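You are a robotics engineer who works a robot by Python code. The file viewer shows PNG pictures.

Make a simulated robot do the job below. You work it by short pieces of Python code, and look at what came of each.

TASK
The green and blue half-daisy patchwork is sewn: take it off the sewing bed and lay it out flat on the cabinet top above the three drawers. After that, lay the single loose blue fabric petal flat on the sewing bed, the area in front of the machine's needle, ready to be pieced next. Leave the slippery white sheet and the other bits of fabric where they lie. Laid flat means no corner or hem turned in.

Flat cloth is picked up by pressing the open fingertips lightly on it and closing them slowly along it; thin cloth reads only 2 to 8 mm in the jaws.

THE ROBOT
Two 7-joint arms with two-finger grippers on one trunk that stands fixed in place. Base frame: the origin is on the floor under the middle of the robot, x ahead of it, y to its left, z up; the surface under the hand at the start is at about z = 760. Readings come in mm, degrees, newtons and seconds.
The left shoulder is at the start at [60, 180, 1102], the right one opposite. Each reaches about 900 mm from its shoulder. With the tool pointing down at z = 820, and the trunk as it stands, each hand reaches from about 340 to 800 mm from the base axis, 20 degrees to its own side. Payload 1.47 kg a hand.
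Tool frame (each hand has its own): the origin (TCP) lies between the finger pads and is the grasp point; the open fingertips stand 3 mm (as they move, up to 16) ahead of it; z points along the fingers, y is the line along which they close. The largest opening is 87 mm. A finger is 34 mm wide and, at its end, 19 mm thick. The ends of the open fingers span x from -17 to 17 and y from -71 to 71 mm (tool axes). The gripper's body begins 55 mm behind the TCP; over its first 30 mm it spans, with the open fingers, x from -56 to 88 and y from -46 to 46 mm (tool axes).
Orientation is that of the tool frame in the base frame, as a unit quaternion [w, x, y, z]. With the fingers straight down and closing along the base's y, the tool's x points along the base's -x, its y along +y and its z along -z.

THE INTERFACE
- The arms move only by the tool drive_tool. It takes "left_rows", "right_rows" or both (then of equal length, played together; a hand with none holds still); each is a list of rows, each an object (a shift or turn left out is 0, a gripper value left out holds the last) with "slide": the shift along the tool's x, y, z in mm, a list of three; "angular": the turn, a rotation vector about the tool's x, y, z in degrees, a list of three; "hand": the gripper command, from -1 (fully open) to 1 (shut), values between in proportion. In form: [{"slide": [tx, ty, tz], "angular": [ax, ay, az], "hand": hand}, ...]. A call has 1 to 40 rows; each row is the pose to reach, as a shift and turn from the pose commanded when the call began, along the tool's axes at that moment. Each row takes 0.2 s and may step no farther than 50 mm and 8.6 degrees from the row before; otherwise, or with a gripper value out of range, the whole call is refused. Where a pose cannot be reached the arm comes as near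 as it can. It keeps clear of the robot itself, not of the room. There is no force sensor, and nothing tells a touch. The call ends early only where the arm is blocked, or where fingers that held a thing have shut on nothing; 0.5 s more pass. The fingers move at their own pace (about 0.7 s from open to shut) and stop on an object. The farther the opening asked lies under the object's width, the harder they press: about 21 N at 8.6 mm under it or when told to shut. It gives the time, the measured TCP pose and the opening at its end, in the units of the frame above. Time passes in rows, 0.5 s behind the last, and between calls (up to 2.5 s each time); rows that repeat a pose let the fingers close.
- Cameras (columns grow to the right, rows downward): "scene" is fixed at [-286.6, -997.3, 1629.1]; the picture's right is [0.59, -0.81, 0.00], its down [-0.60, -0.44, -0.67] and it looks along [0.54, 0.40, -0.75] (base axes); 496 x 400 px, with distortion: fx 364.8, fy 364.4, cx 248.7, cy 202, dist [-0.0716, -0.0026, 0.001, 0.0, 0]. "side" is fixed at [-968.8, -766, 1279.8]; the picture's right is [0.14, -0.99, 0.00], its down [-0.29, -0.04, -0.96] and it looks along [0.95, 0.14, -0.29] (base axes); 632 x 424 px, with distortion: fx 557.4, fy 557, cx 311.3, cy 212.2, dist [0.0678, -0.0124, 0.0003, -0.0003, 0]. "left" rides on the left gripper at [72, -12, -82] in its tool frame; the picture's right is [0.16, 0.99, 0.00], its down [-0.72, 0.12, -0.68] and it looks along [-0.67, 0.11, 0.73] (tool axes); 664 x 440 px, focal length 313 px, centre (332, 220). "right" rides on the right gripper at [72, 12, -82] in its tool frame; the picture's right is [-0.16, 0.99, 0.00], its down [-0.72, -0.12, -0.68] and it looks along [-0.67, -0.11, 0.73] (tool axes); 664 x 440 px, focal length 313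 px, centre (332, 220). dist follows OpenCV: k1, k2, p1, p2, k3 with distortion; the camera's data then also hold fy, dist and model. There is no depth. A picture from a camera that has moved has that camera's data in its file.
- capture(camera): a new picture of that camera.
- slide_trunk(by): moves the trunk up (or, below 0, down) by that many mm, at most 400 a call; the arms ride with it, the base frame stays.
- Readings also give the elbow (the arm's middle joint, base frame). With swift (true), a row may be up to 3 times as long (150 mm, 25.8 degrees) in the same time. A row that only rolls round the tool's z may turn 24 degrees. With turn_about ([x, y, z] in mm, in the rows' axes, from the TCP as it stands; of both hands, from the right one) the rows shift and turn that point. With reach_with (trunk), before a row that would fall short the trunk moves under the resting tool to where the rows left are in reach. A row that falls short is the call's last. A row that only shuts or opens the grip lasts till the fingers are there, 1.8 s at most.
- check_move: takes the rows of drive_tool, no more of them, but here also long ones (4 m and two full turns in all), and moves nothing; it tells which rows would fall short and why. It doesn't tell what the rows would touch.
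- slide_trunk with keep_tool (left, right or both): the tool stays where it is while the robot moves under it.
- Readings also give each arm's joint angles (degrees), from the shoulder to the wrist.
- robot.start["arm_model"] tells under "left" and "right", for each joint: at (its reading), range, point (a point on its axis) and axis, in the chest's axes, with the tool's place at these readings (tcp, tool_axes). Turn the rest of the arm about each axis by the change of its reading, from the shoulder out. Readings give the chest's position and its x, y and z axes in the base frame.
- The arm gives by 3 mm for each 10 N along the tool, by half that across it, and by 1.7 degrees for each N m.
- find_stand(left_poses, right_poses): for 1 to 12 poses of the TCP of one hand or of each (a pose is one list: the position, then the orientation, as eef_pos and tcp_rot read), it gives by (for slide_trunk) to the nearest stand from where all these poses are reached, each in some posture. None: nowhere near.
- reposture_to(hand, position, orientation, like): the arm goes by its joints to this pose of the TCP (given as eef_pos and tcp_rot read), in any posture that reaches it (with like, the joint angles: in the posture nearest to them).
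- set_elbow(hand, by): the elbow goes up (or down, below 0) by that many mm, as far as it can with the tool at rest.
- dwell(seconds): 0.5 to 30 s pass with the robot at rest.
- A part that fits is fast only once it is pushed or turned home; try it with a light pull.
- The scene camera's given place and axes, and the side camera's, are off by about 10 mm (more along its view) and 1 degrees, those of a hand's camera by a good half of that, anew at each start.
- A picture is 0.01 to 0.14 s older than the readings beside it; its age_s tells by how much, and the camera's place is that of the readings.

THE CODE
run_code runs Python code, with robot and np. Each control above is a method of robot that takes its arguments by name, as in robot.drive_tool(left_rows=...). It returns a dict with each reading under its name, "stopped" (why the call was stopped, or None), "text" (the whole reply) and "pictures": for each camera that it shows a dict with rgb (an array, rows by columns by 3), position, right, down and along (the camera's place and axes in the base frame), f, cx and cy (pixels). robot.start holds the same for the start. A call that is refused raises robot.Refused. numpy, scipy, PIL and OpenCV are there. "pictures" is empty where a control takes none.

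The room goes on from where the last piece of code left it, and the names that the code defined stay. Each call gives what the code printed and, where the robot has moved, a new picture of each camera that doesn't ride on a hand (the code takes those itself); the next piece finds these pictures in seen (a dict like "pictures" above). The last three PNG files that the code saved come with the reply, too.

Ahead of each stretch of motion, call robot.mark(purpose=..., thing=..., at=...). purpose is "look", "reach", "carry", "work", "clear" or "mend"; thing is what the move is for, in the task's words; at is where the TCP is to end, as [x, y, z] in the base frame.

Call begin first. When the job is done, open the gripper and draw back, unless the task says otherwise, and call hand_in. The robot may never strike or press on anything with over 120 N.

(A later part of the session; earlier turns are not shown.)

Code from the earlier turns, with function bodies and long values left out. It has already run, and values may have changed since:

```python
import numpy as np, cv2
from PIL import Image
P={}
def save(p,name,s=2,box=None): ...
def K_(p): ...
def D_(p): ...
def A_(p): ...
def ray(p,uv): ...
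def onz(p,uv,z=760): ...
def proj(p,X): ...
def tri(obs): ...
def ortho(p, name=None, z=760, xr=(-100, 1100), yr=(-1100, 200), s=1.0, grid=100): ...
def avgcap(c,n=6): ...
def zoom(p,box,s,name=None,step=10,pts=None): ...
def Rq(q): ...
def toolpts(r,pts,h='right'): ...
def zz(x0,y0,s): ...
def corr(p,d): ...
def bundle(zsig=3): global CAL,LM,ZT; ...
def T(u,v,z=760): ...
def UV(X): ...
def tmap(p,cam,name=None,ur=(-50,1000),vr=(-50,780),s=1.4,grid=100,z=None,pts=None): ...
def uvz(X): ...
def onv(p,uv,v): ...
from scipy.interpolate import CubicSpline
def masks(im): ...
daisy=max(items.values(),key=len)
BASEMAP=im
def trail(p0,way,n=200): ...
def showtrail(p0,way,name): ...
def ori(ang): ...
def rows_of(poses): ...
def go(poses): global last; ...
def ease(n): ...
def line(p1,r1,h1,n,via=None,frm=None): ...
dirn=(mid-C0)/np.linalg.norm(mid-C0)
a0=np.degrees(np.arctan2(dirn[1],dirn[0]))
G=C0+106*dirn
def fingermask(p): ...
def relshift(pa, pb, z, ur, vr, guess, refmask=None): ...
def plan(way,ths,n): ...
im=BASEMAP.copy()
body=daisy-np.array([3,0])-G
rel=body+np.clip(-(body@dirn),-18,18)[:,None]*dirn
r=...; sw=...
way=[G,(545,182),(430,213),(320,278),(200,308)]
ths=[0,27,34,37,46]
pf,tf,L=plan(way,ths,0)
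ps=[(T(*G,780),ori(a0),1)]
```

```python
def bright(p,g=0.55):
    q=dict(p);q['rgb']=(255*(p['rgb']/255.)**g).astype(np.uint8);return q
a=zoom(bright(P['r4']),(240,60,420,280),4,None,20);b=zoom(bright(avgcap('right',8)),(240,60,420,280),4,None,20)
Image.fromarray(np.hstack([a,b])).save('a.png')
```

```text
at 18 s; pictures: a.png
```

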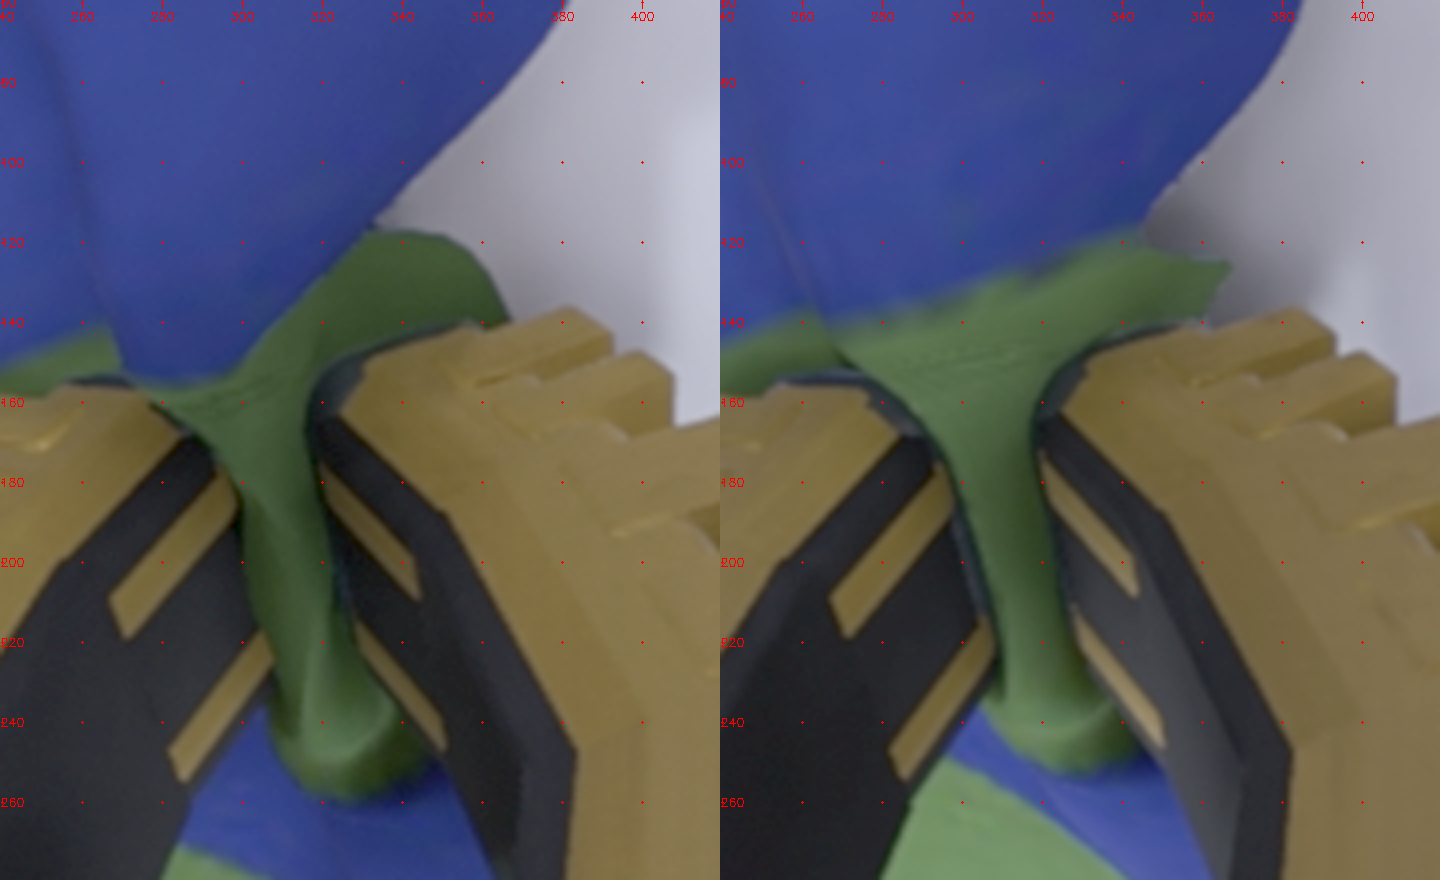

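```python
ps=[];N=22
for i,e in enumerate(ease(N)):
    s_=125+(L-125)*e
    z=np.interp(i,[-1,0,1,2,N-4,N-1],[792,787,783,782,781.5,777.5])
    ps.append((T(*pf(s_),z),ori(a0+tf(s_)),1))
go(ps)
P['r6']=avgcap('right',4)
zoom(bright(P['r6'],.7),(0,0,664,440),2,'a.png',50)
zoom(avgcap('side'),(180,170,380,290),7,'b.png')
tmap(avgcap('scene'),'scene','c.png')
```

```text
stopped None clock 22.8 cmd [ 548.6 -481.   777.5] read [549.1, -479.0, 777.1] uv [198.2 307. ] rot err [ 0.11 -0.01  0.12] w 7.0 q [23.1, 55.7, -17.7, 78.8, -4.1, 36.0, -15.2] chest [28.9, 0.1, 1101.6]
at 23 s; pictures: scene, side, a.png, b.png, c.png
```

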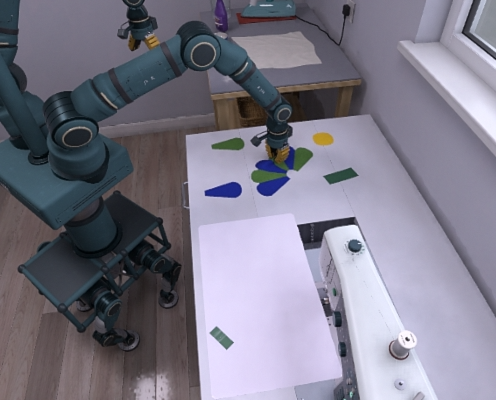

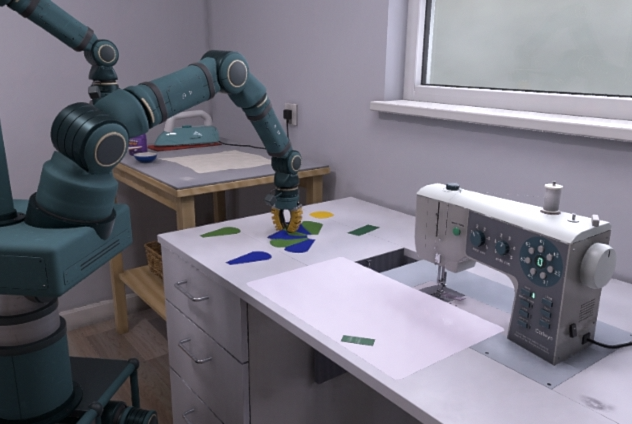

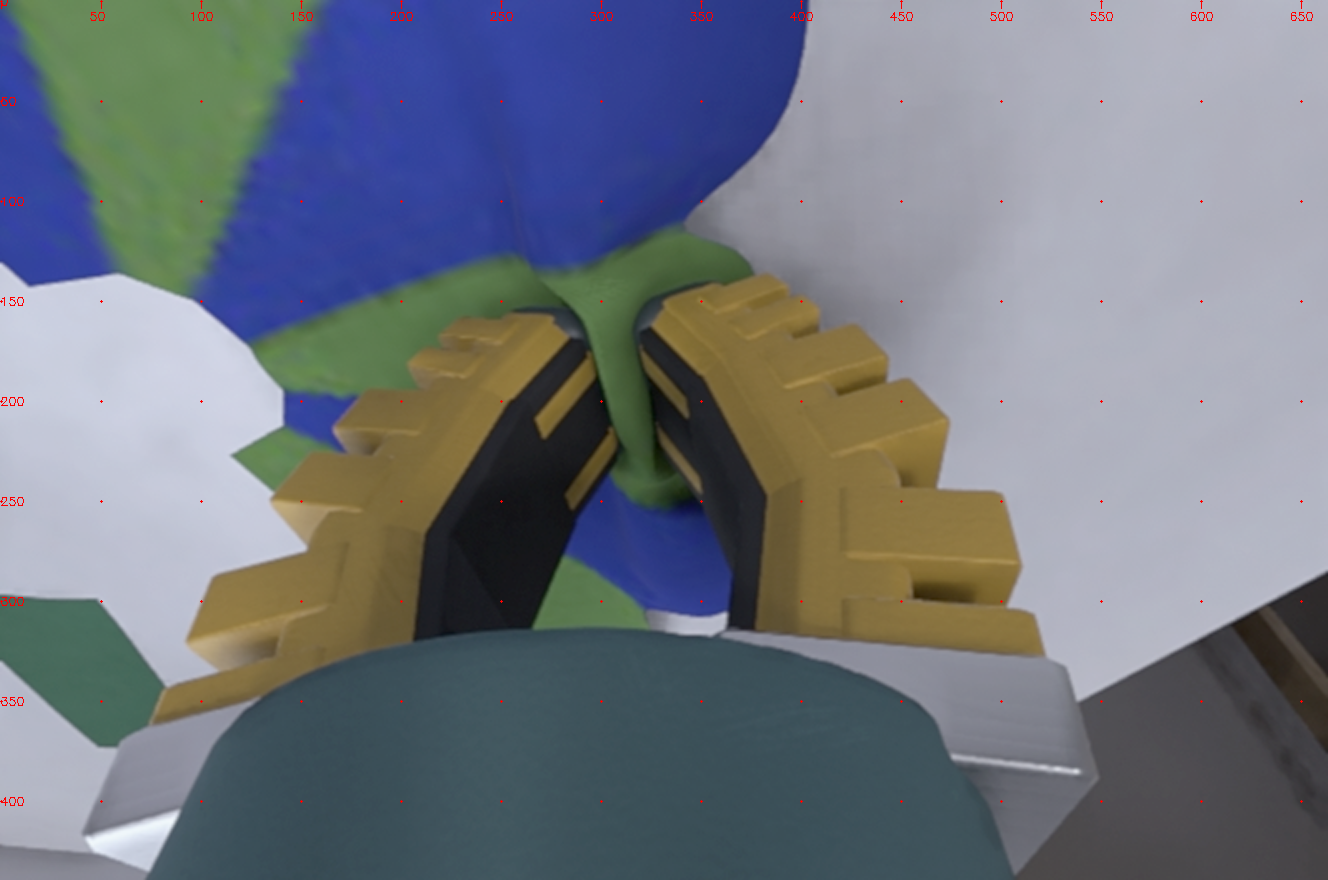

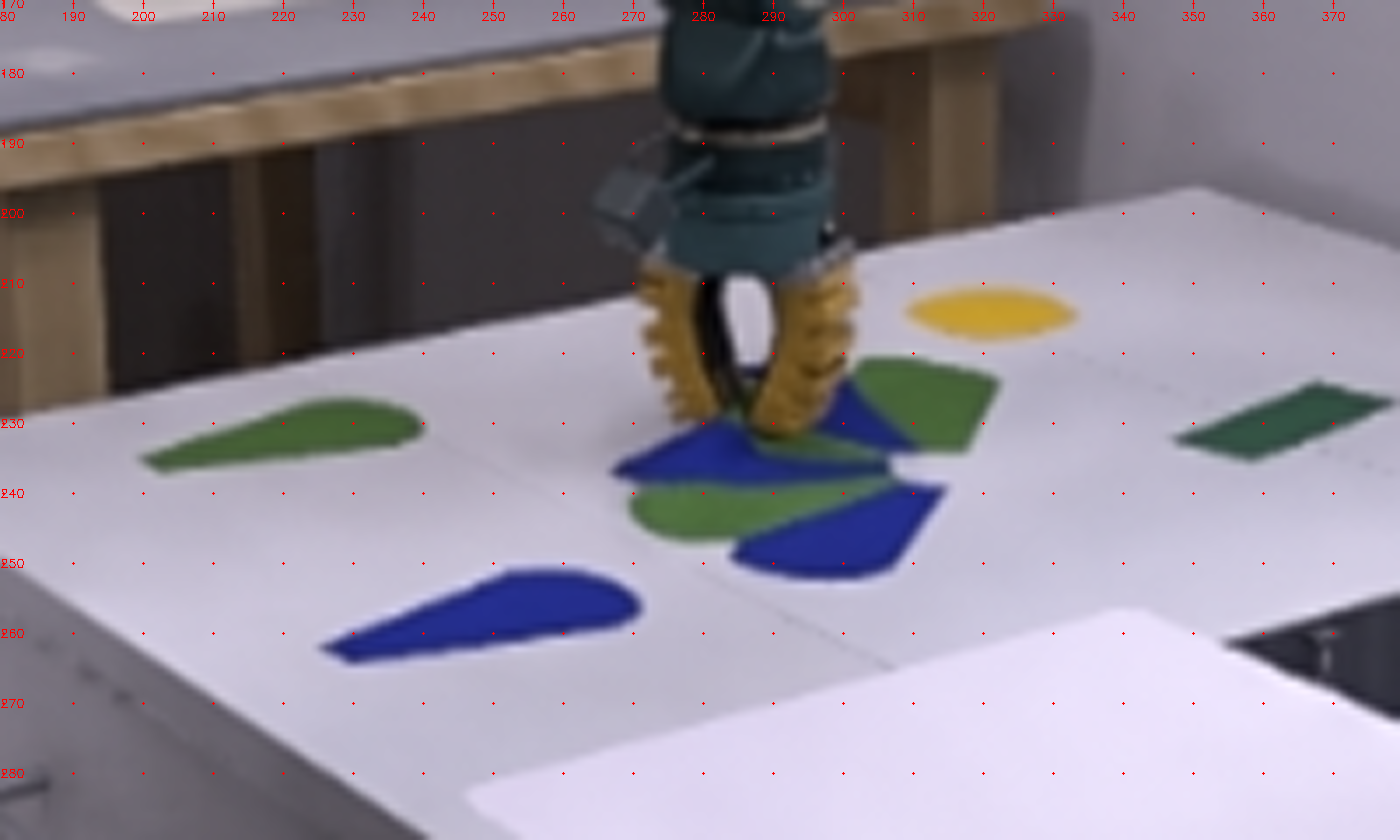

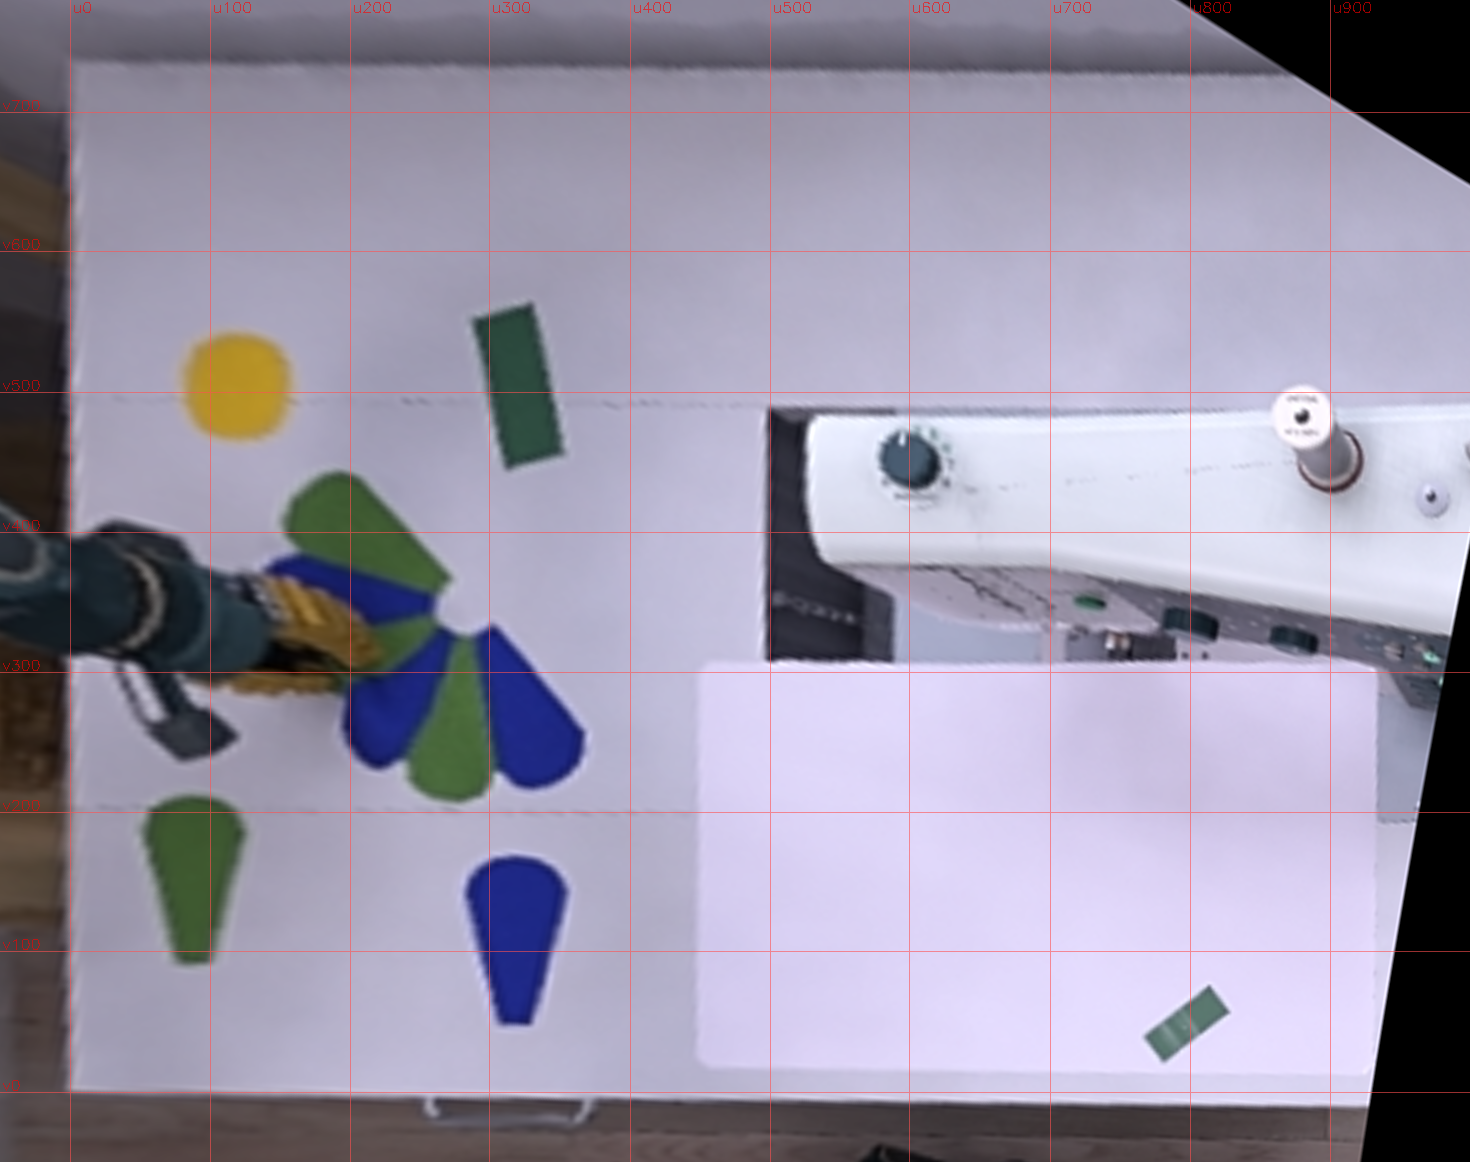

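```python
a1=a0+46;E=np.array([200,308.]);d1=np.array([np.cos(np.radians(a1)),np.sin(np.radians(a1))])
robot.mark(purpose='clear',thing='green and blue half-daisy patchwork',at=[float(x) for x in T(245,225,860)])
ps=[(T(*(E+d1*2.5*i),776.5),ori(a1),h) for i,h in enumerate([0.75,0.6,0.45,0.3,0.2],1)]
ps.append((T(*(E+d1*14),777),ori(a1),0.2))
ps.append((T(*(E+d1*14),779),ori(a1),0.2))
ps+=line(T(245,225,860),ori(232),0.2,7,via=[T(*(E+d1*14),850)],frm=ps[-1])
go(ps)
P['r7']=avgcap('right',4)
zoom(bright(P['r7'],.8),(0,0,664,440),2,'a.png',50)
zoom(avgcap('side'),(180,170,380,290),7,'b.png')
tmap(P['r7'],'right','c.png',ur=(0,500),vr=(100,600),s=2,grid=50)
```

```text
stopped None clock 26.1 cmd [ 457.9 -454.7  860. ] read [457.1, -453.3, 862.6] uv [244.5 223.4] rot err [-0.13  0.22 -0.08] w 37.5 q [21.7, 35.2, -16.7, 105.3, -13.9, 30.0, -30.6] chest [28.7, 0.2, 1101.6]
at 26 s; pictures: scene, side, a.png, b.png, c.png
```

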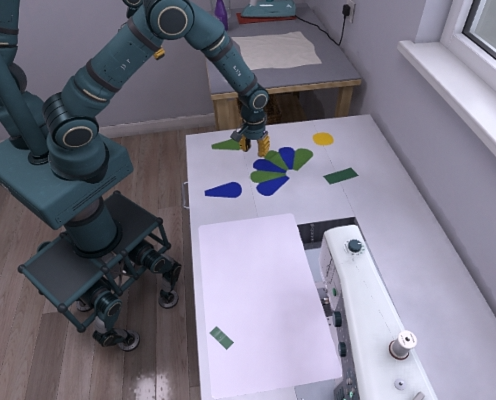

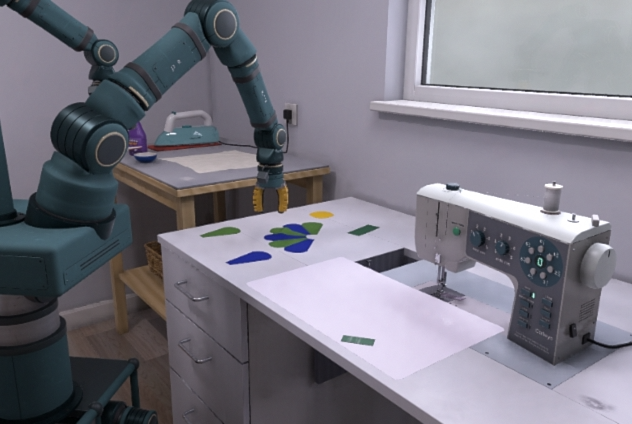

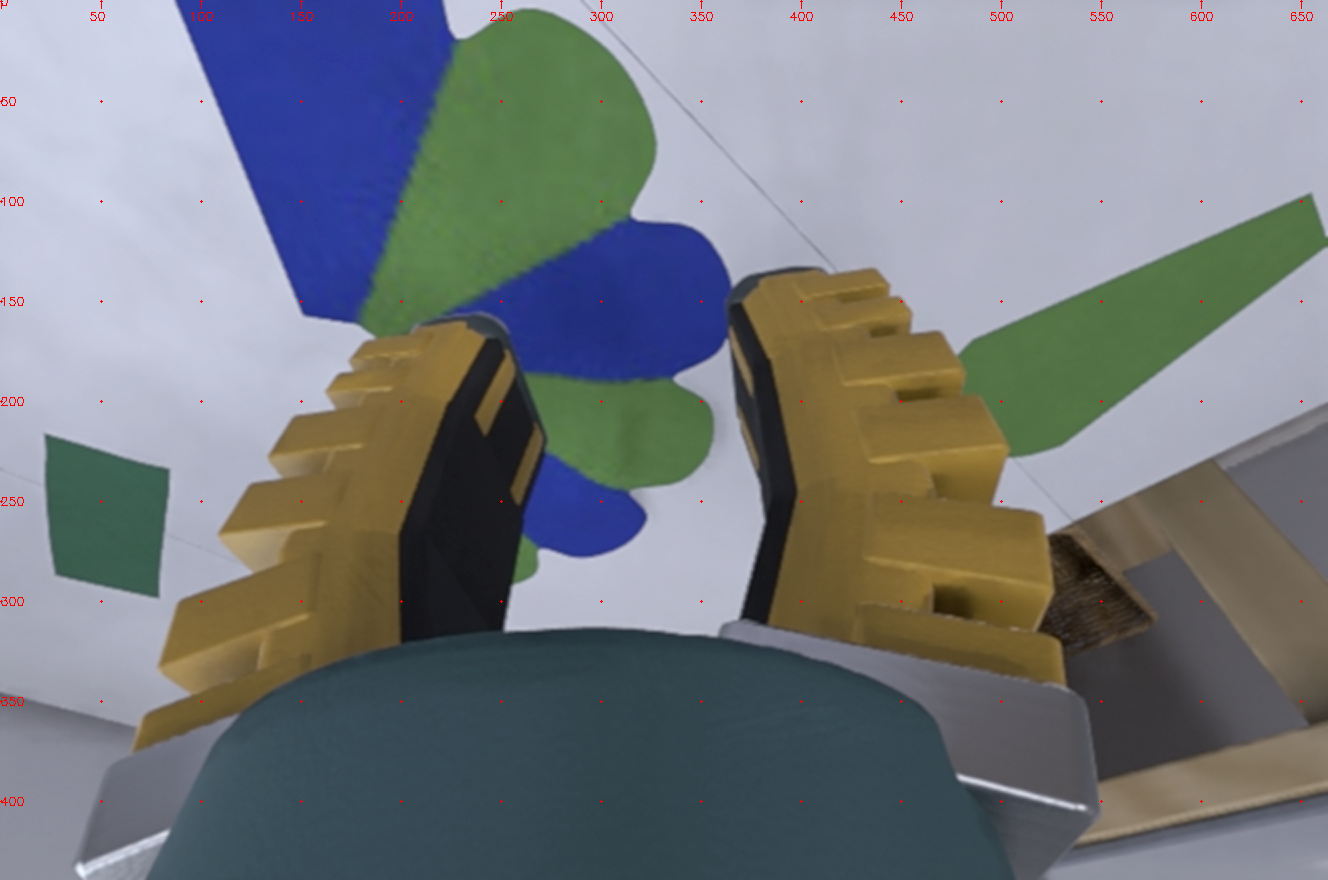

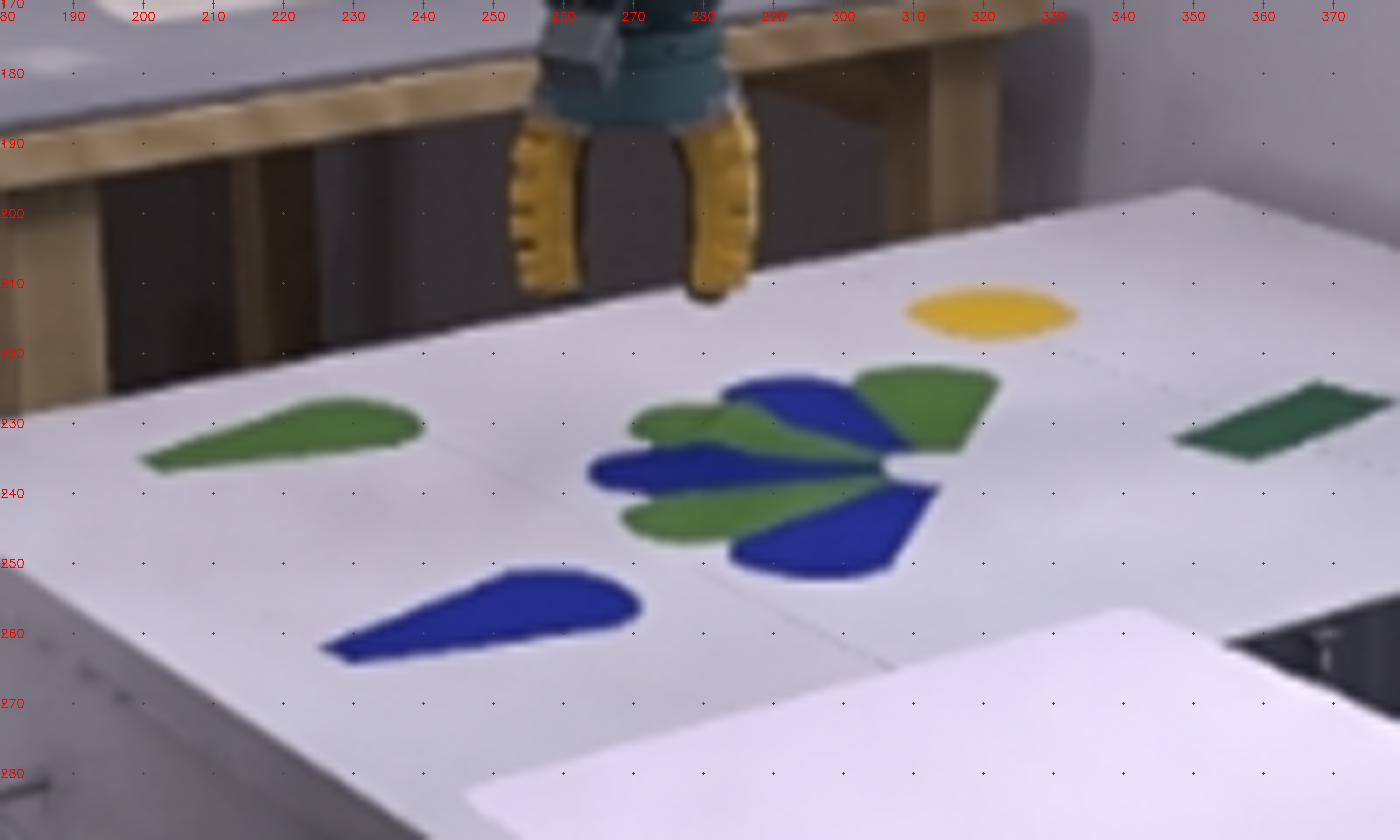

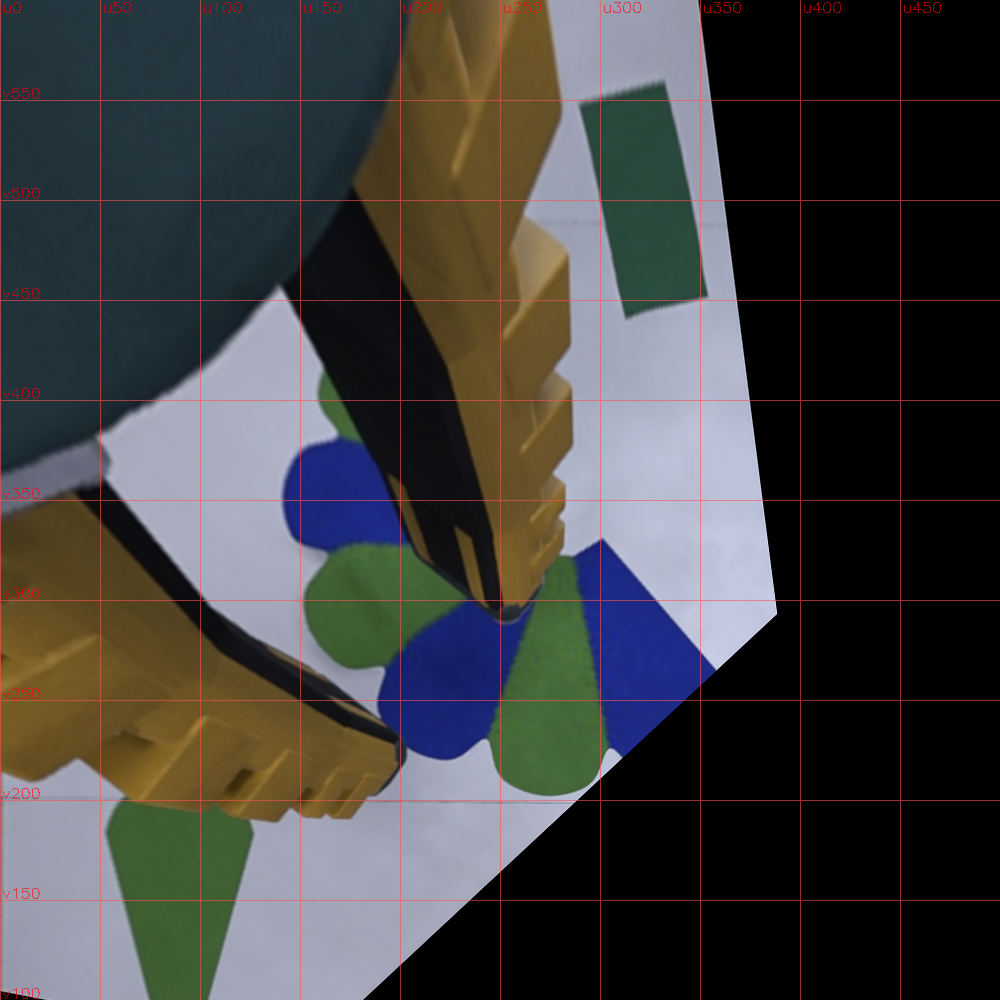

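```python
P['s7']=avgcap('scene');P['d7']=avgcap('side');P['r7b']=avgcap('right')
kw=dict(ur=(110,390),vr=(180,460),s=2.6,grid=50)
a=tmap(P['s7'],'scene',**kw);b=tmap(P['d7'],'side',**kw)
Image.fromarray(np.hstack([a,b])).save('a.png')
def parts(p):
    im=tmap(p,'scene',ur=(0,1000),vr=(0,700),s=1,grid=0)
    mb,mg,my=masks(im);m=cv2.morphologyEx((mb|mg|my).astype(np.uint8),cv2.MORPH_CLOSE,np.ones((5,5)))
    n,lab,stt,cen=cv2.connectedComponentsWithStats(m)
    for i in range(1,n):
        if stt[i,4]>800:
            rr,cc=np.nonzero(lab==i);pts=np.c_[cc,700-rr];print(stt[i,4],pts.mean(0).round(1),pts.min(0),pts.max(0))
parts(P['scene']);print();parts(P['s7'])
zoom(P['d7'],(255,212,330,260),18,'b.png')
tmap(bright(P['r7b'],.8),'right','c.png',ur=(120,320),vr=(190,400),s=5,grid=20)
q=corr(P['r7b'],CAL['right']);print(uvz(q['position']))
```

```text
4339 [320.3 504.7] [291 450] [349 559]
4855 [119.3 503.9] [ 81 466] [157 542]
29665 [692.3 184.9] [610  46] [755 324]
5820 [ 88.3 159.4] [54 92] [123 211]
6034 [318.  116.1] [283  49] [354 168]
1016 [797.7  49. ] [772  26] [823  72]

4331 [320.3 504.7] [291 449] [349 559]
4850 [119.3 503.8] [ 81 466] [157 542]
20448 [192.5 329.5] [ 66 225] [267 443]
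9345 [301.7 260.1] [244 205] [365 329]
5573 [ 90.1 160.6] [56 93] [126 217]
6002 [318.1 116. ] [283  49] [354 168]
1021 [797.6  49. ] [772  27] [823  72]
[290. 168. 945.]
at 26 s; pictures: a.png, b.png, c.png
```

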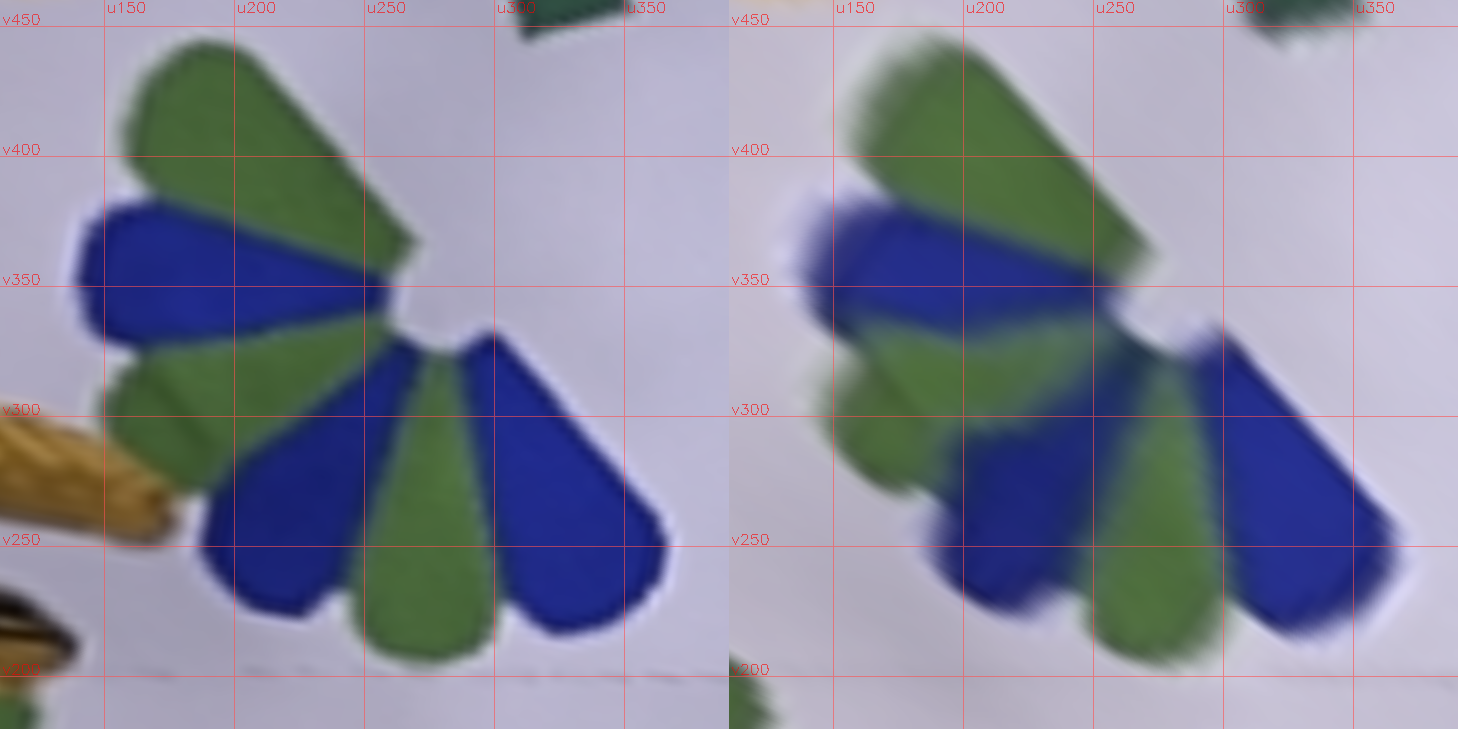

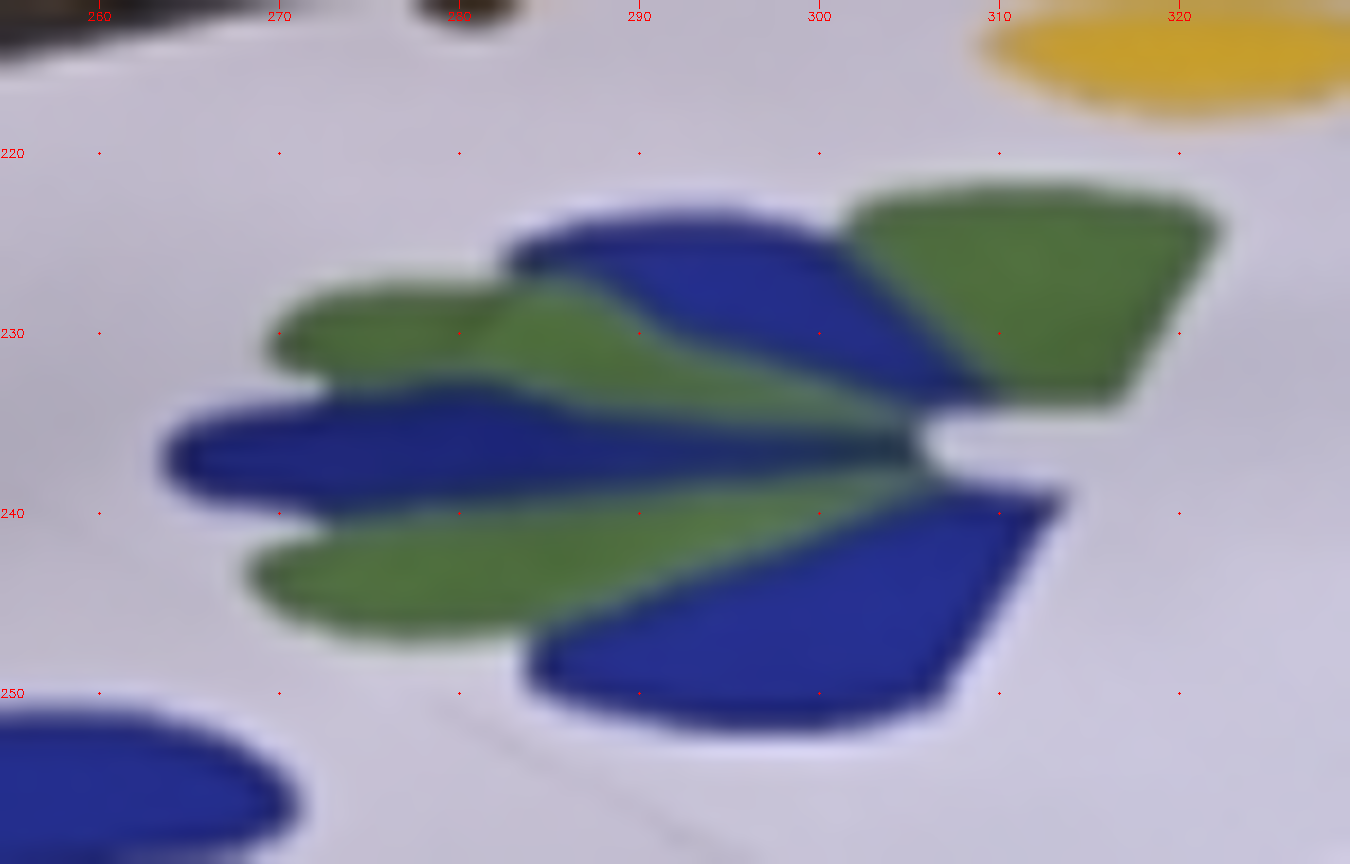

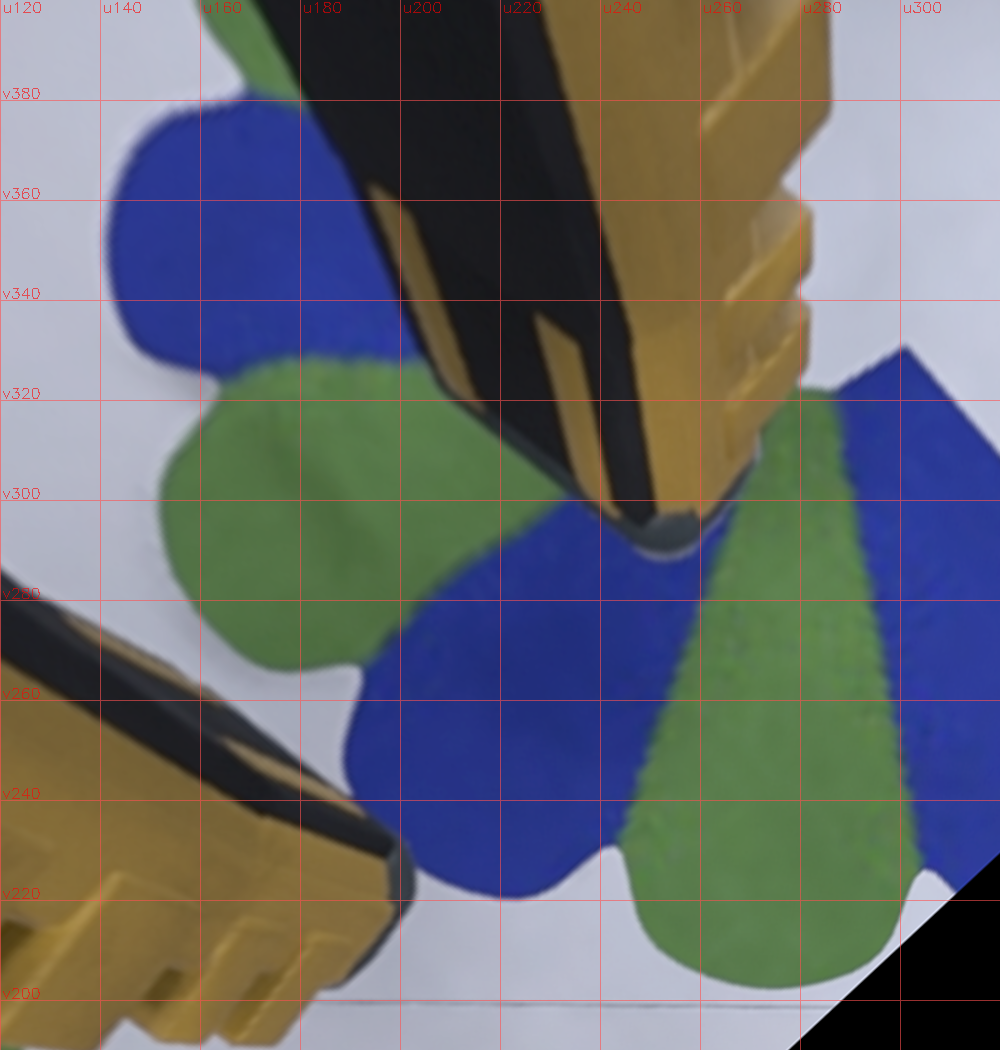

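```python
G2=np.array([318.5,125.])
robot.mark(purpose='reach',thing='single loose blue fabric petal',at=[float(x) for x in T(*G2,775)])
ps=line(T(*G2,791),ori(270),0.2,9,via=[T(*G2,850)])
print(robot.check_move(right_rows=rows_of(ps+[(T(*G2,774),ori(270),1),(T(450,150,860),ori(230),1),(T(770,215,776),ori(185),1)]))['text'])
go(ps)
P['r8']=avgcap('right',4);r8=last
zoom(bright(P['r8'],.8),(0,0,664,440),2,'a.png',50)
tmap(P['r8'],'right','b.png',ur=(220,420),vr=(20,220),s=4,grid=20,z=762,pts=[G2,UV(np.array(r8['right_eef_pos']))[0]])
tmap(avgcap('scene'),'scene','c.png',ur=(0,500),vr=(0,600),s=2)
```

```text
every row is in reach
stopped None clock 28.3 cmd [ 335.1 -436.8  791. ] read [336.4, -436.6, 791.5] uv [317.4 125.8] rot err [-0.06 -0.15  0.19] w 37.5 q [31.6, 36.2, -16.5, 124.1, -33.9, 8.2, -56.1] chest [28.9, 0.2, 1101.6]
at 28 s; pictures: scene, side, a.png, b.png, c.png
```

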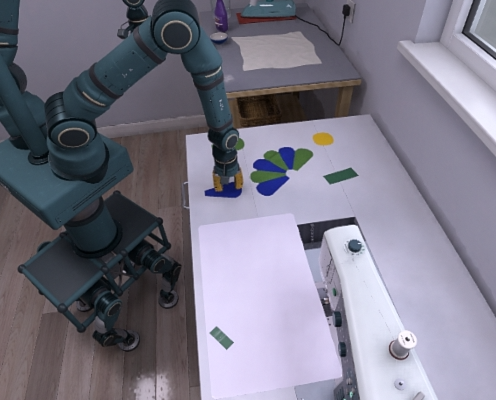

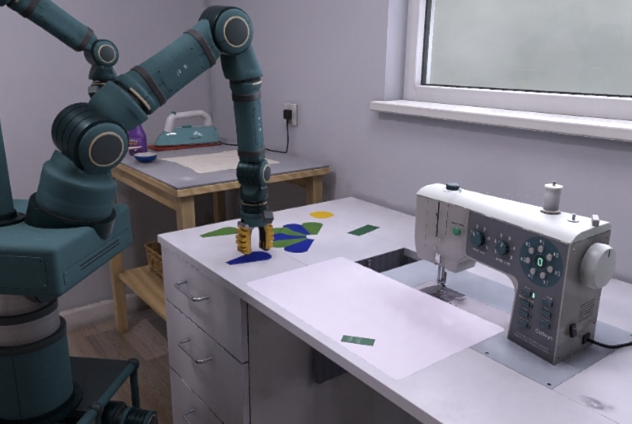

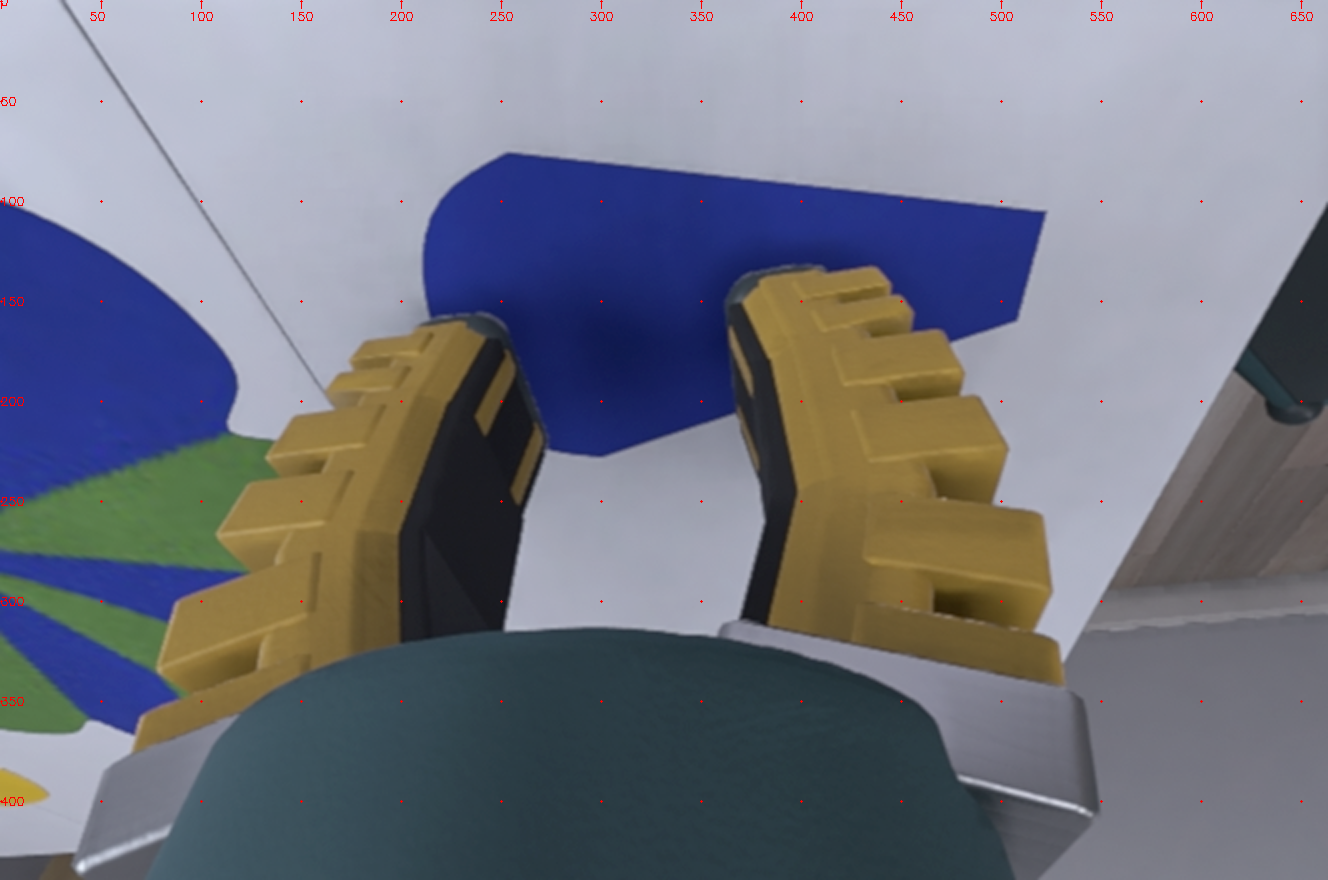

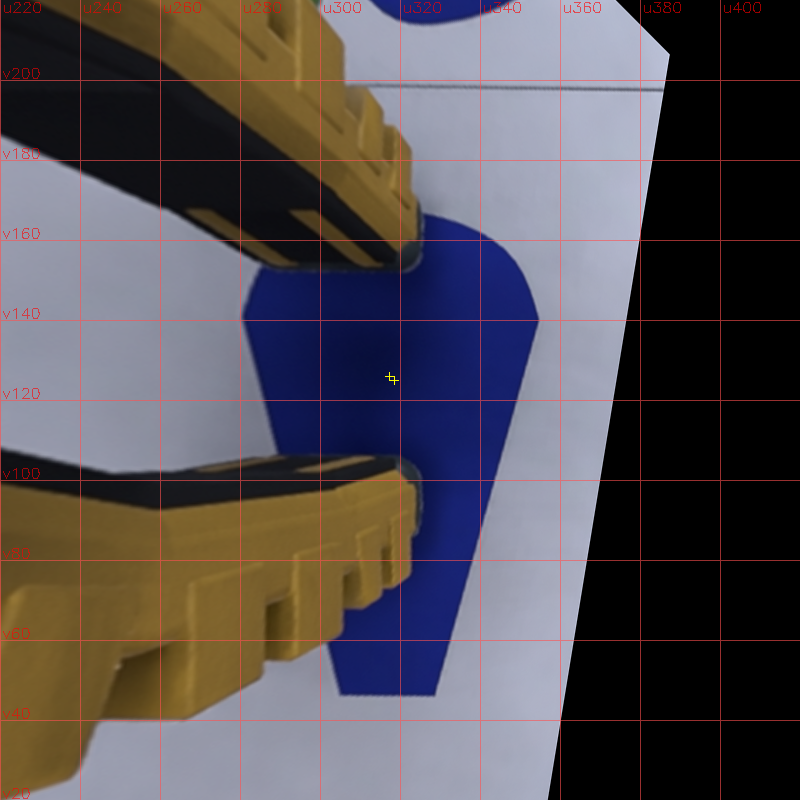

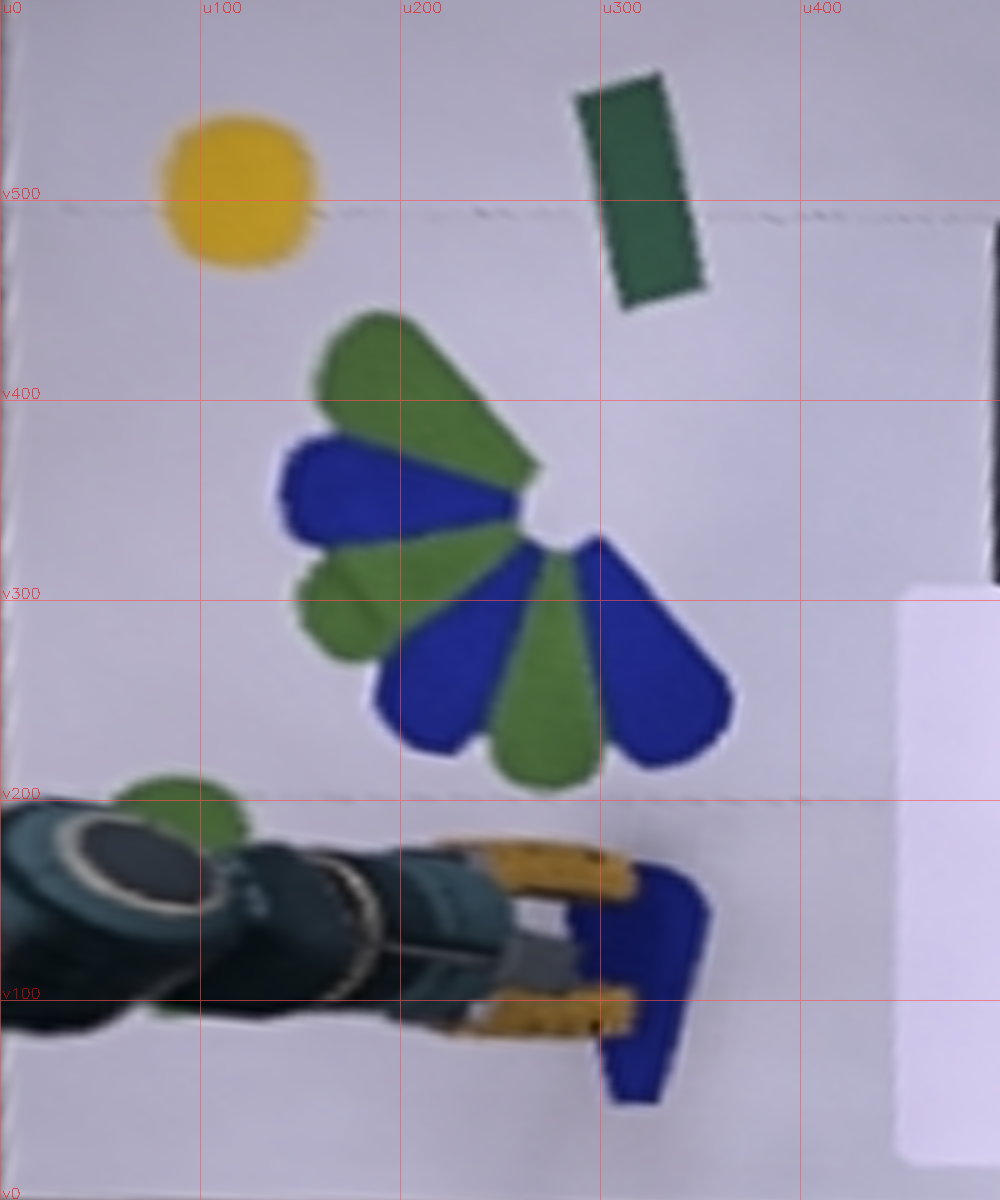

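```python
G2=np.array([318.5,123.5])
go(line(T(*G2,774.5),ori(270),0.2,4))
P['r9']=avgcap('right',4)
print(relshift(P['r8'],P['r9'],762,(270,370),(30,260),np.array([-1,1,-15.5])))
zoom(bright(P['r9'],.8),(0,0,664,440),2,'a.png',50)
```

```text
stopped None clock 29.7 cmd [ 334.  -435.7  774.5] read [334.4, -436.0, 777.8] uv [318.4 124. ] rot err [ 0.04 -0.11  0.19] w 37.5 q [31.5, 38.6, -17.4, 123.4, -34.1, 6.2, -55.7] chest [28.6, 0.6, 1101.7]
(array([  0.63,  -2.56, -12.83,  -0.29,  -1.06,   0.04]), np.float64(0.3006247445353432))
at 30 s; pictures: scene, side, a.png
```

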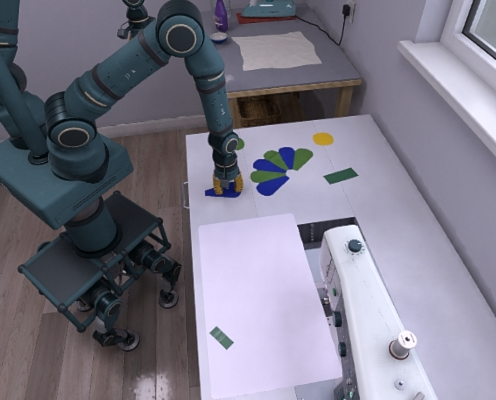

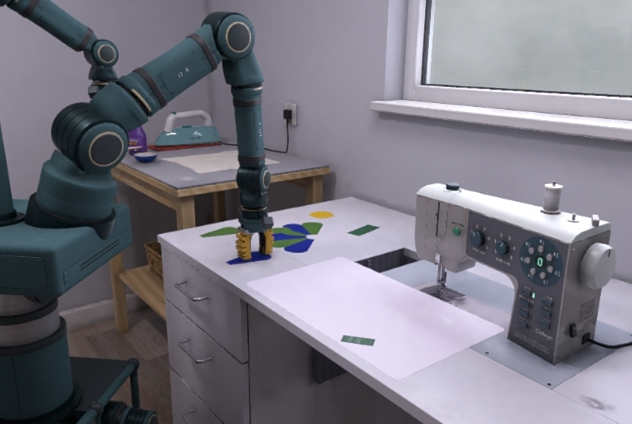

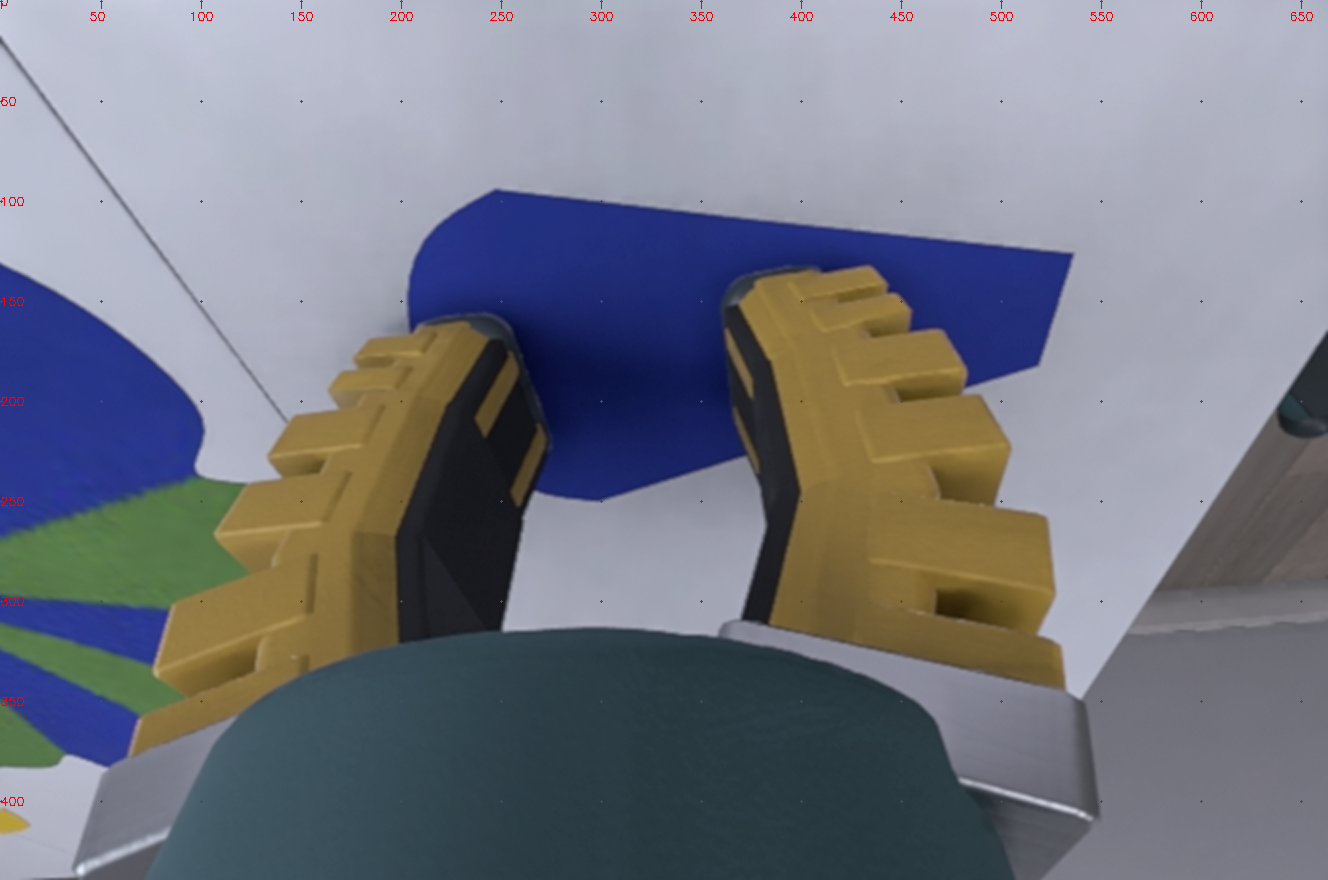

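```python
go([(T(*G2,774.7),ori(270),h) for h in (0.32,0.44,0.56,0.68,0.8,1.0)])
P['r10']=avgcap('right',4)
zoom(bright(P['r10'],.7),(0,0,664,440),2,'a.png',50)
zoom(avgcap('side'),(200,190,330,290),9,'b.png')
```

```text
stopped None clock 37.3 cmd [ 334.  -435.7  774.7] read [335.4, -436.8, 775.4] uv [318.3 125.2] rot err [0.11 0.04 0.09] w 5.1 q [31.3, 38.8, -17.7, 123.4, -34.2, 5.9, -55.6] chest [28.9, 0.3, 1101.6]
at 37 s; pictures: scene, side, a.png, b.png
```

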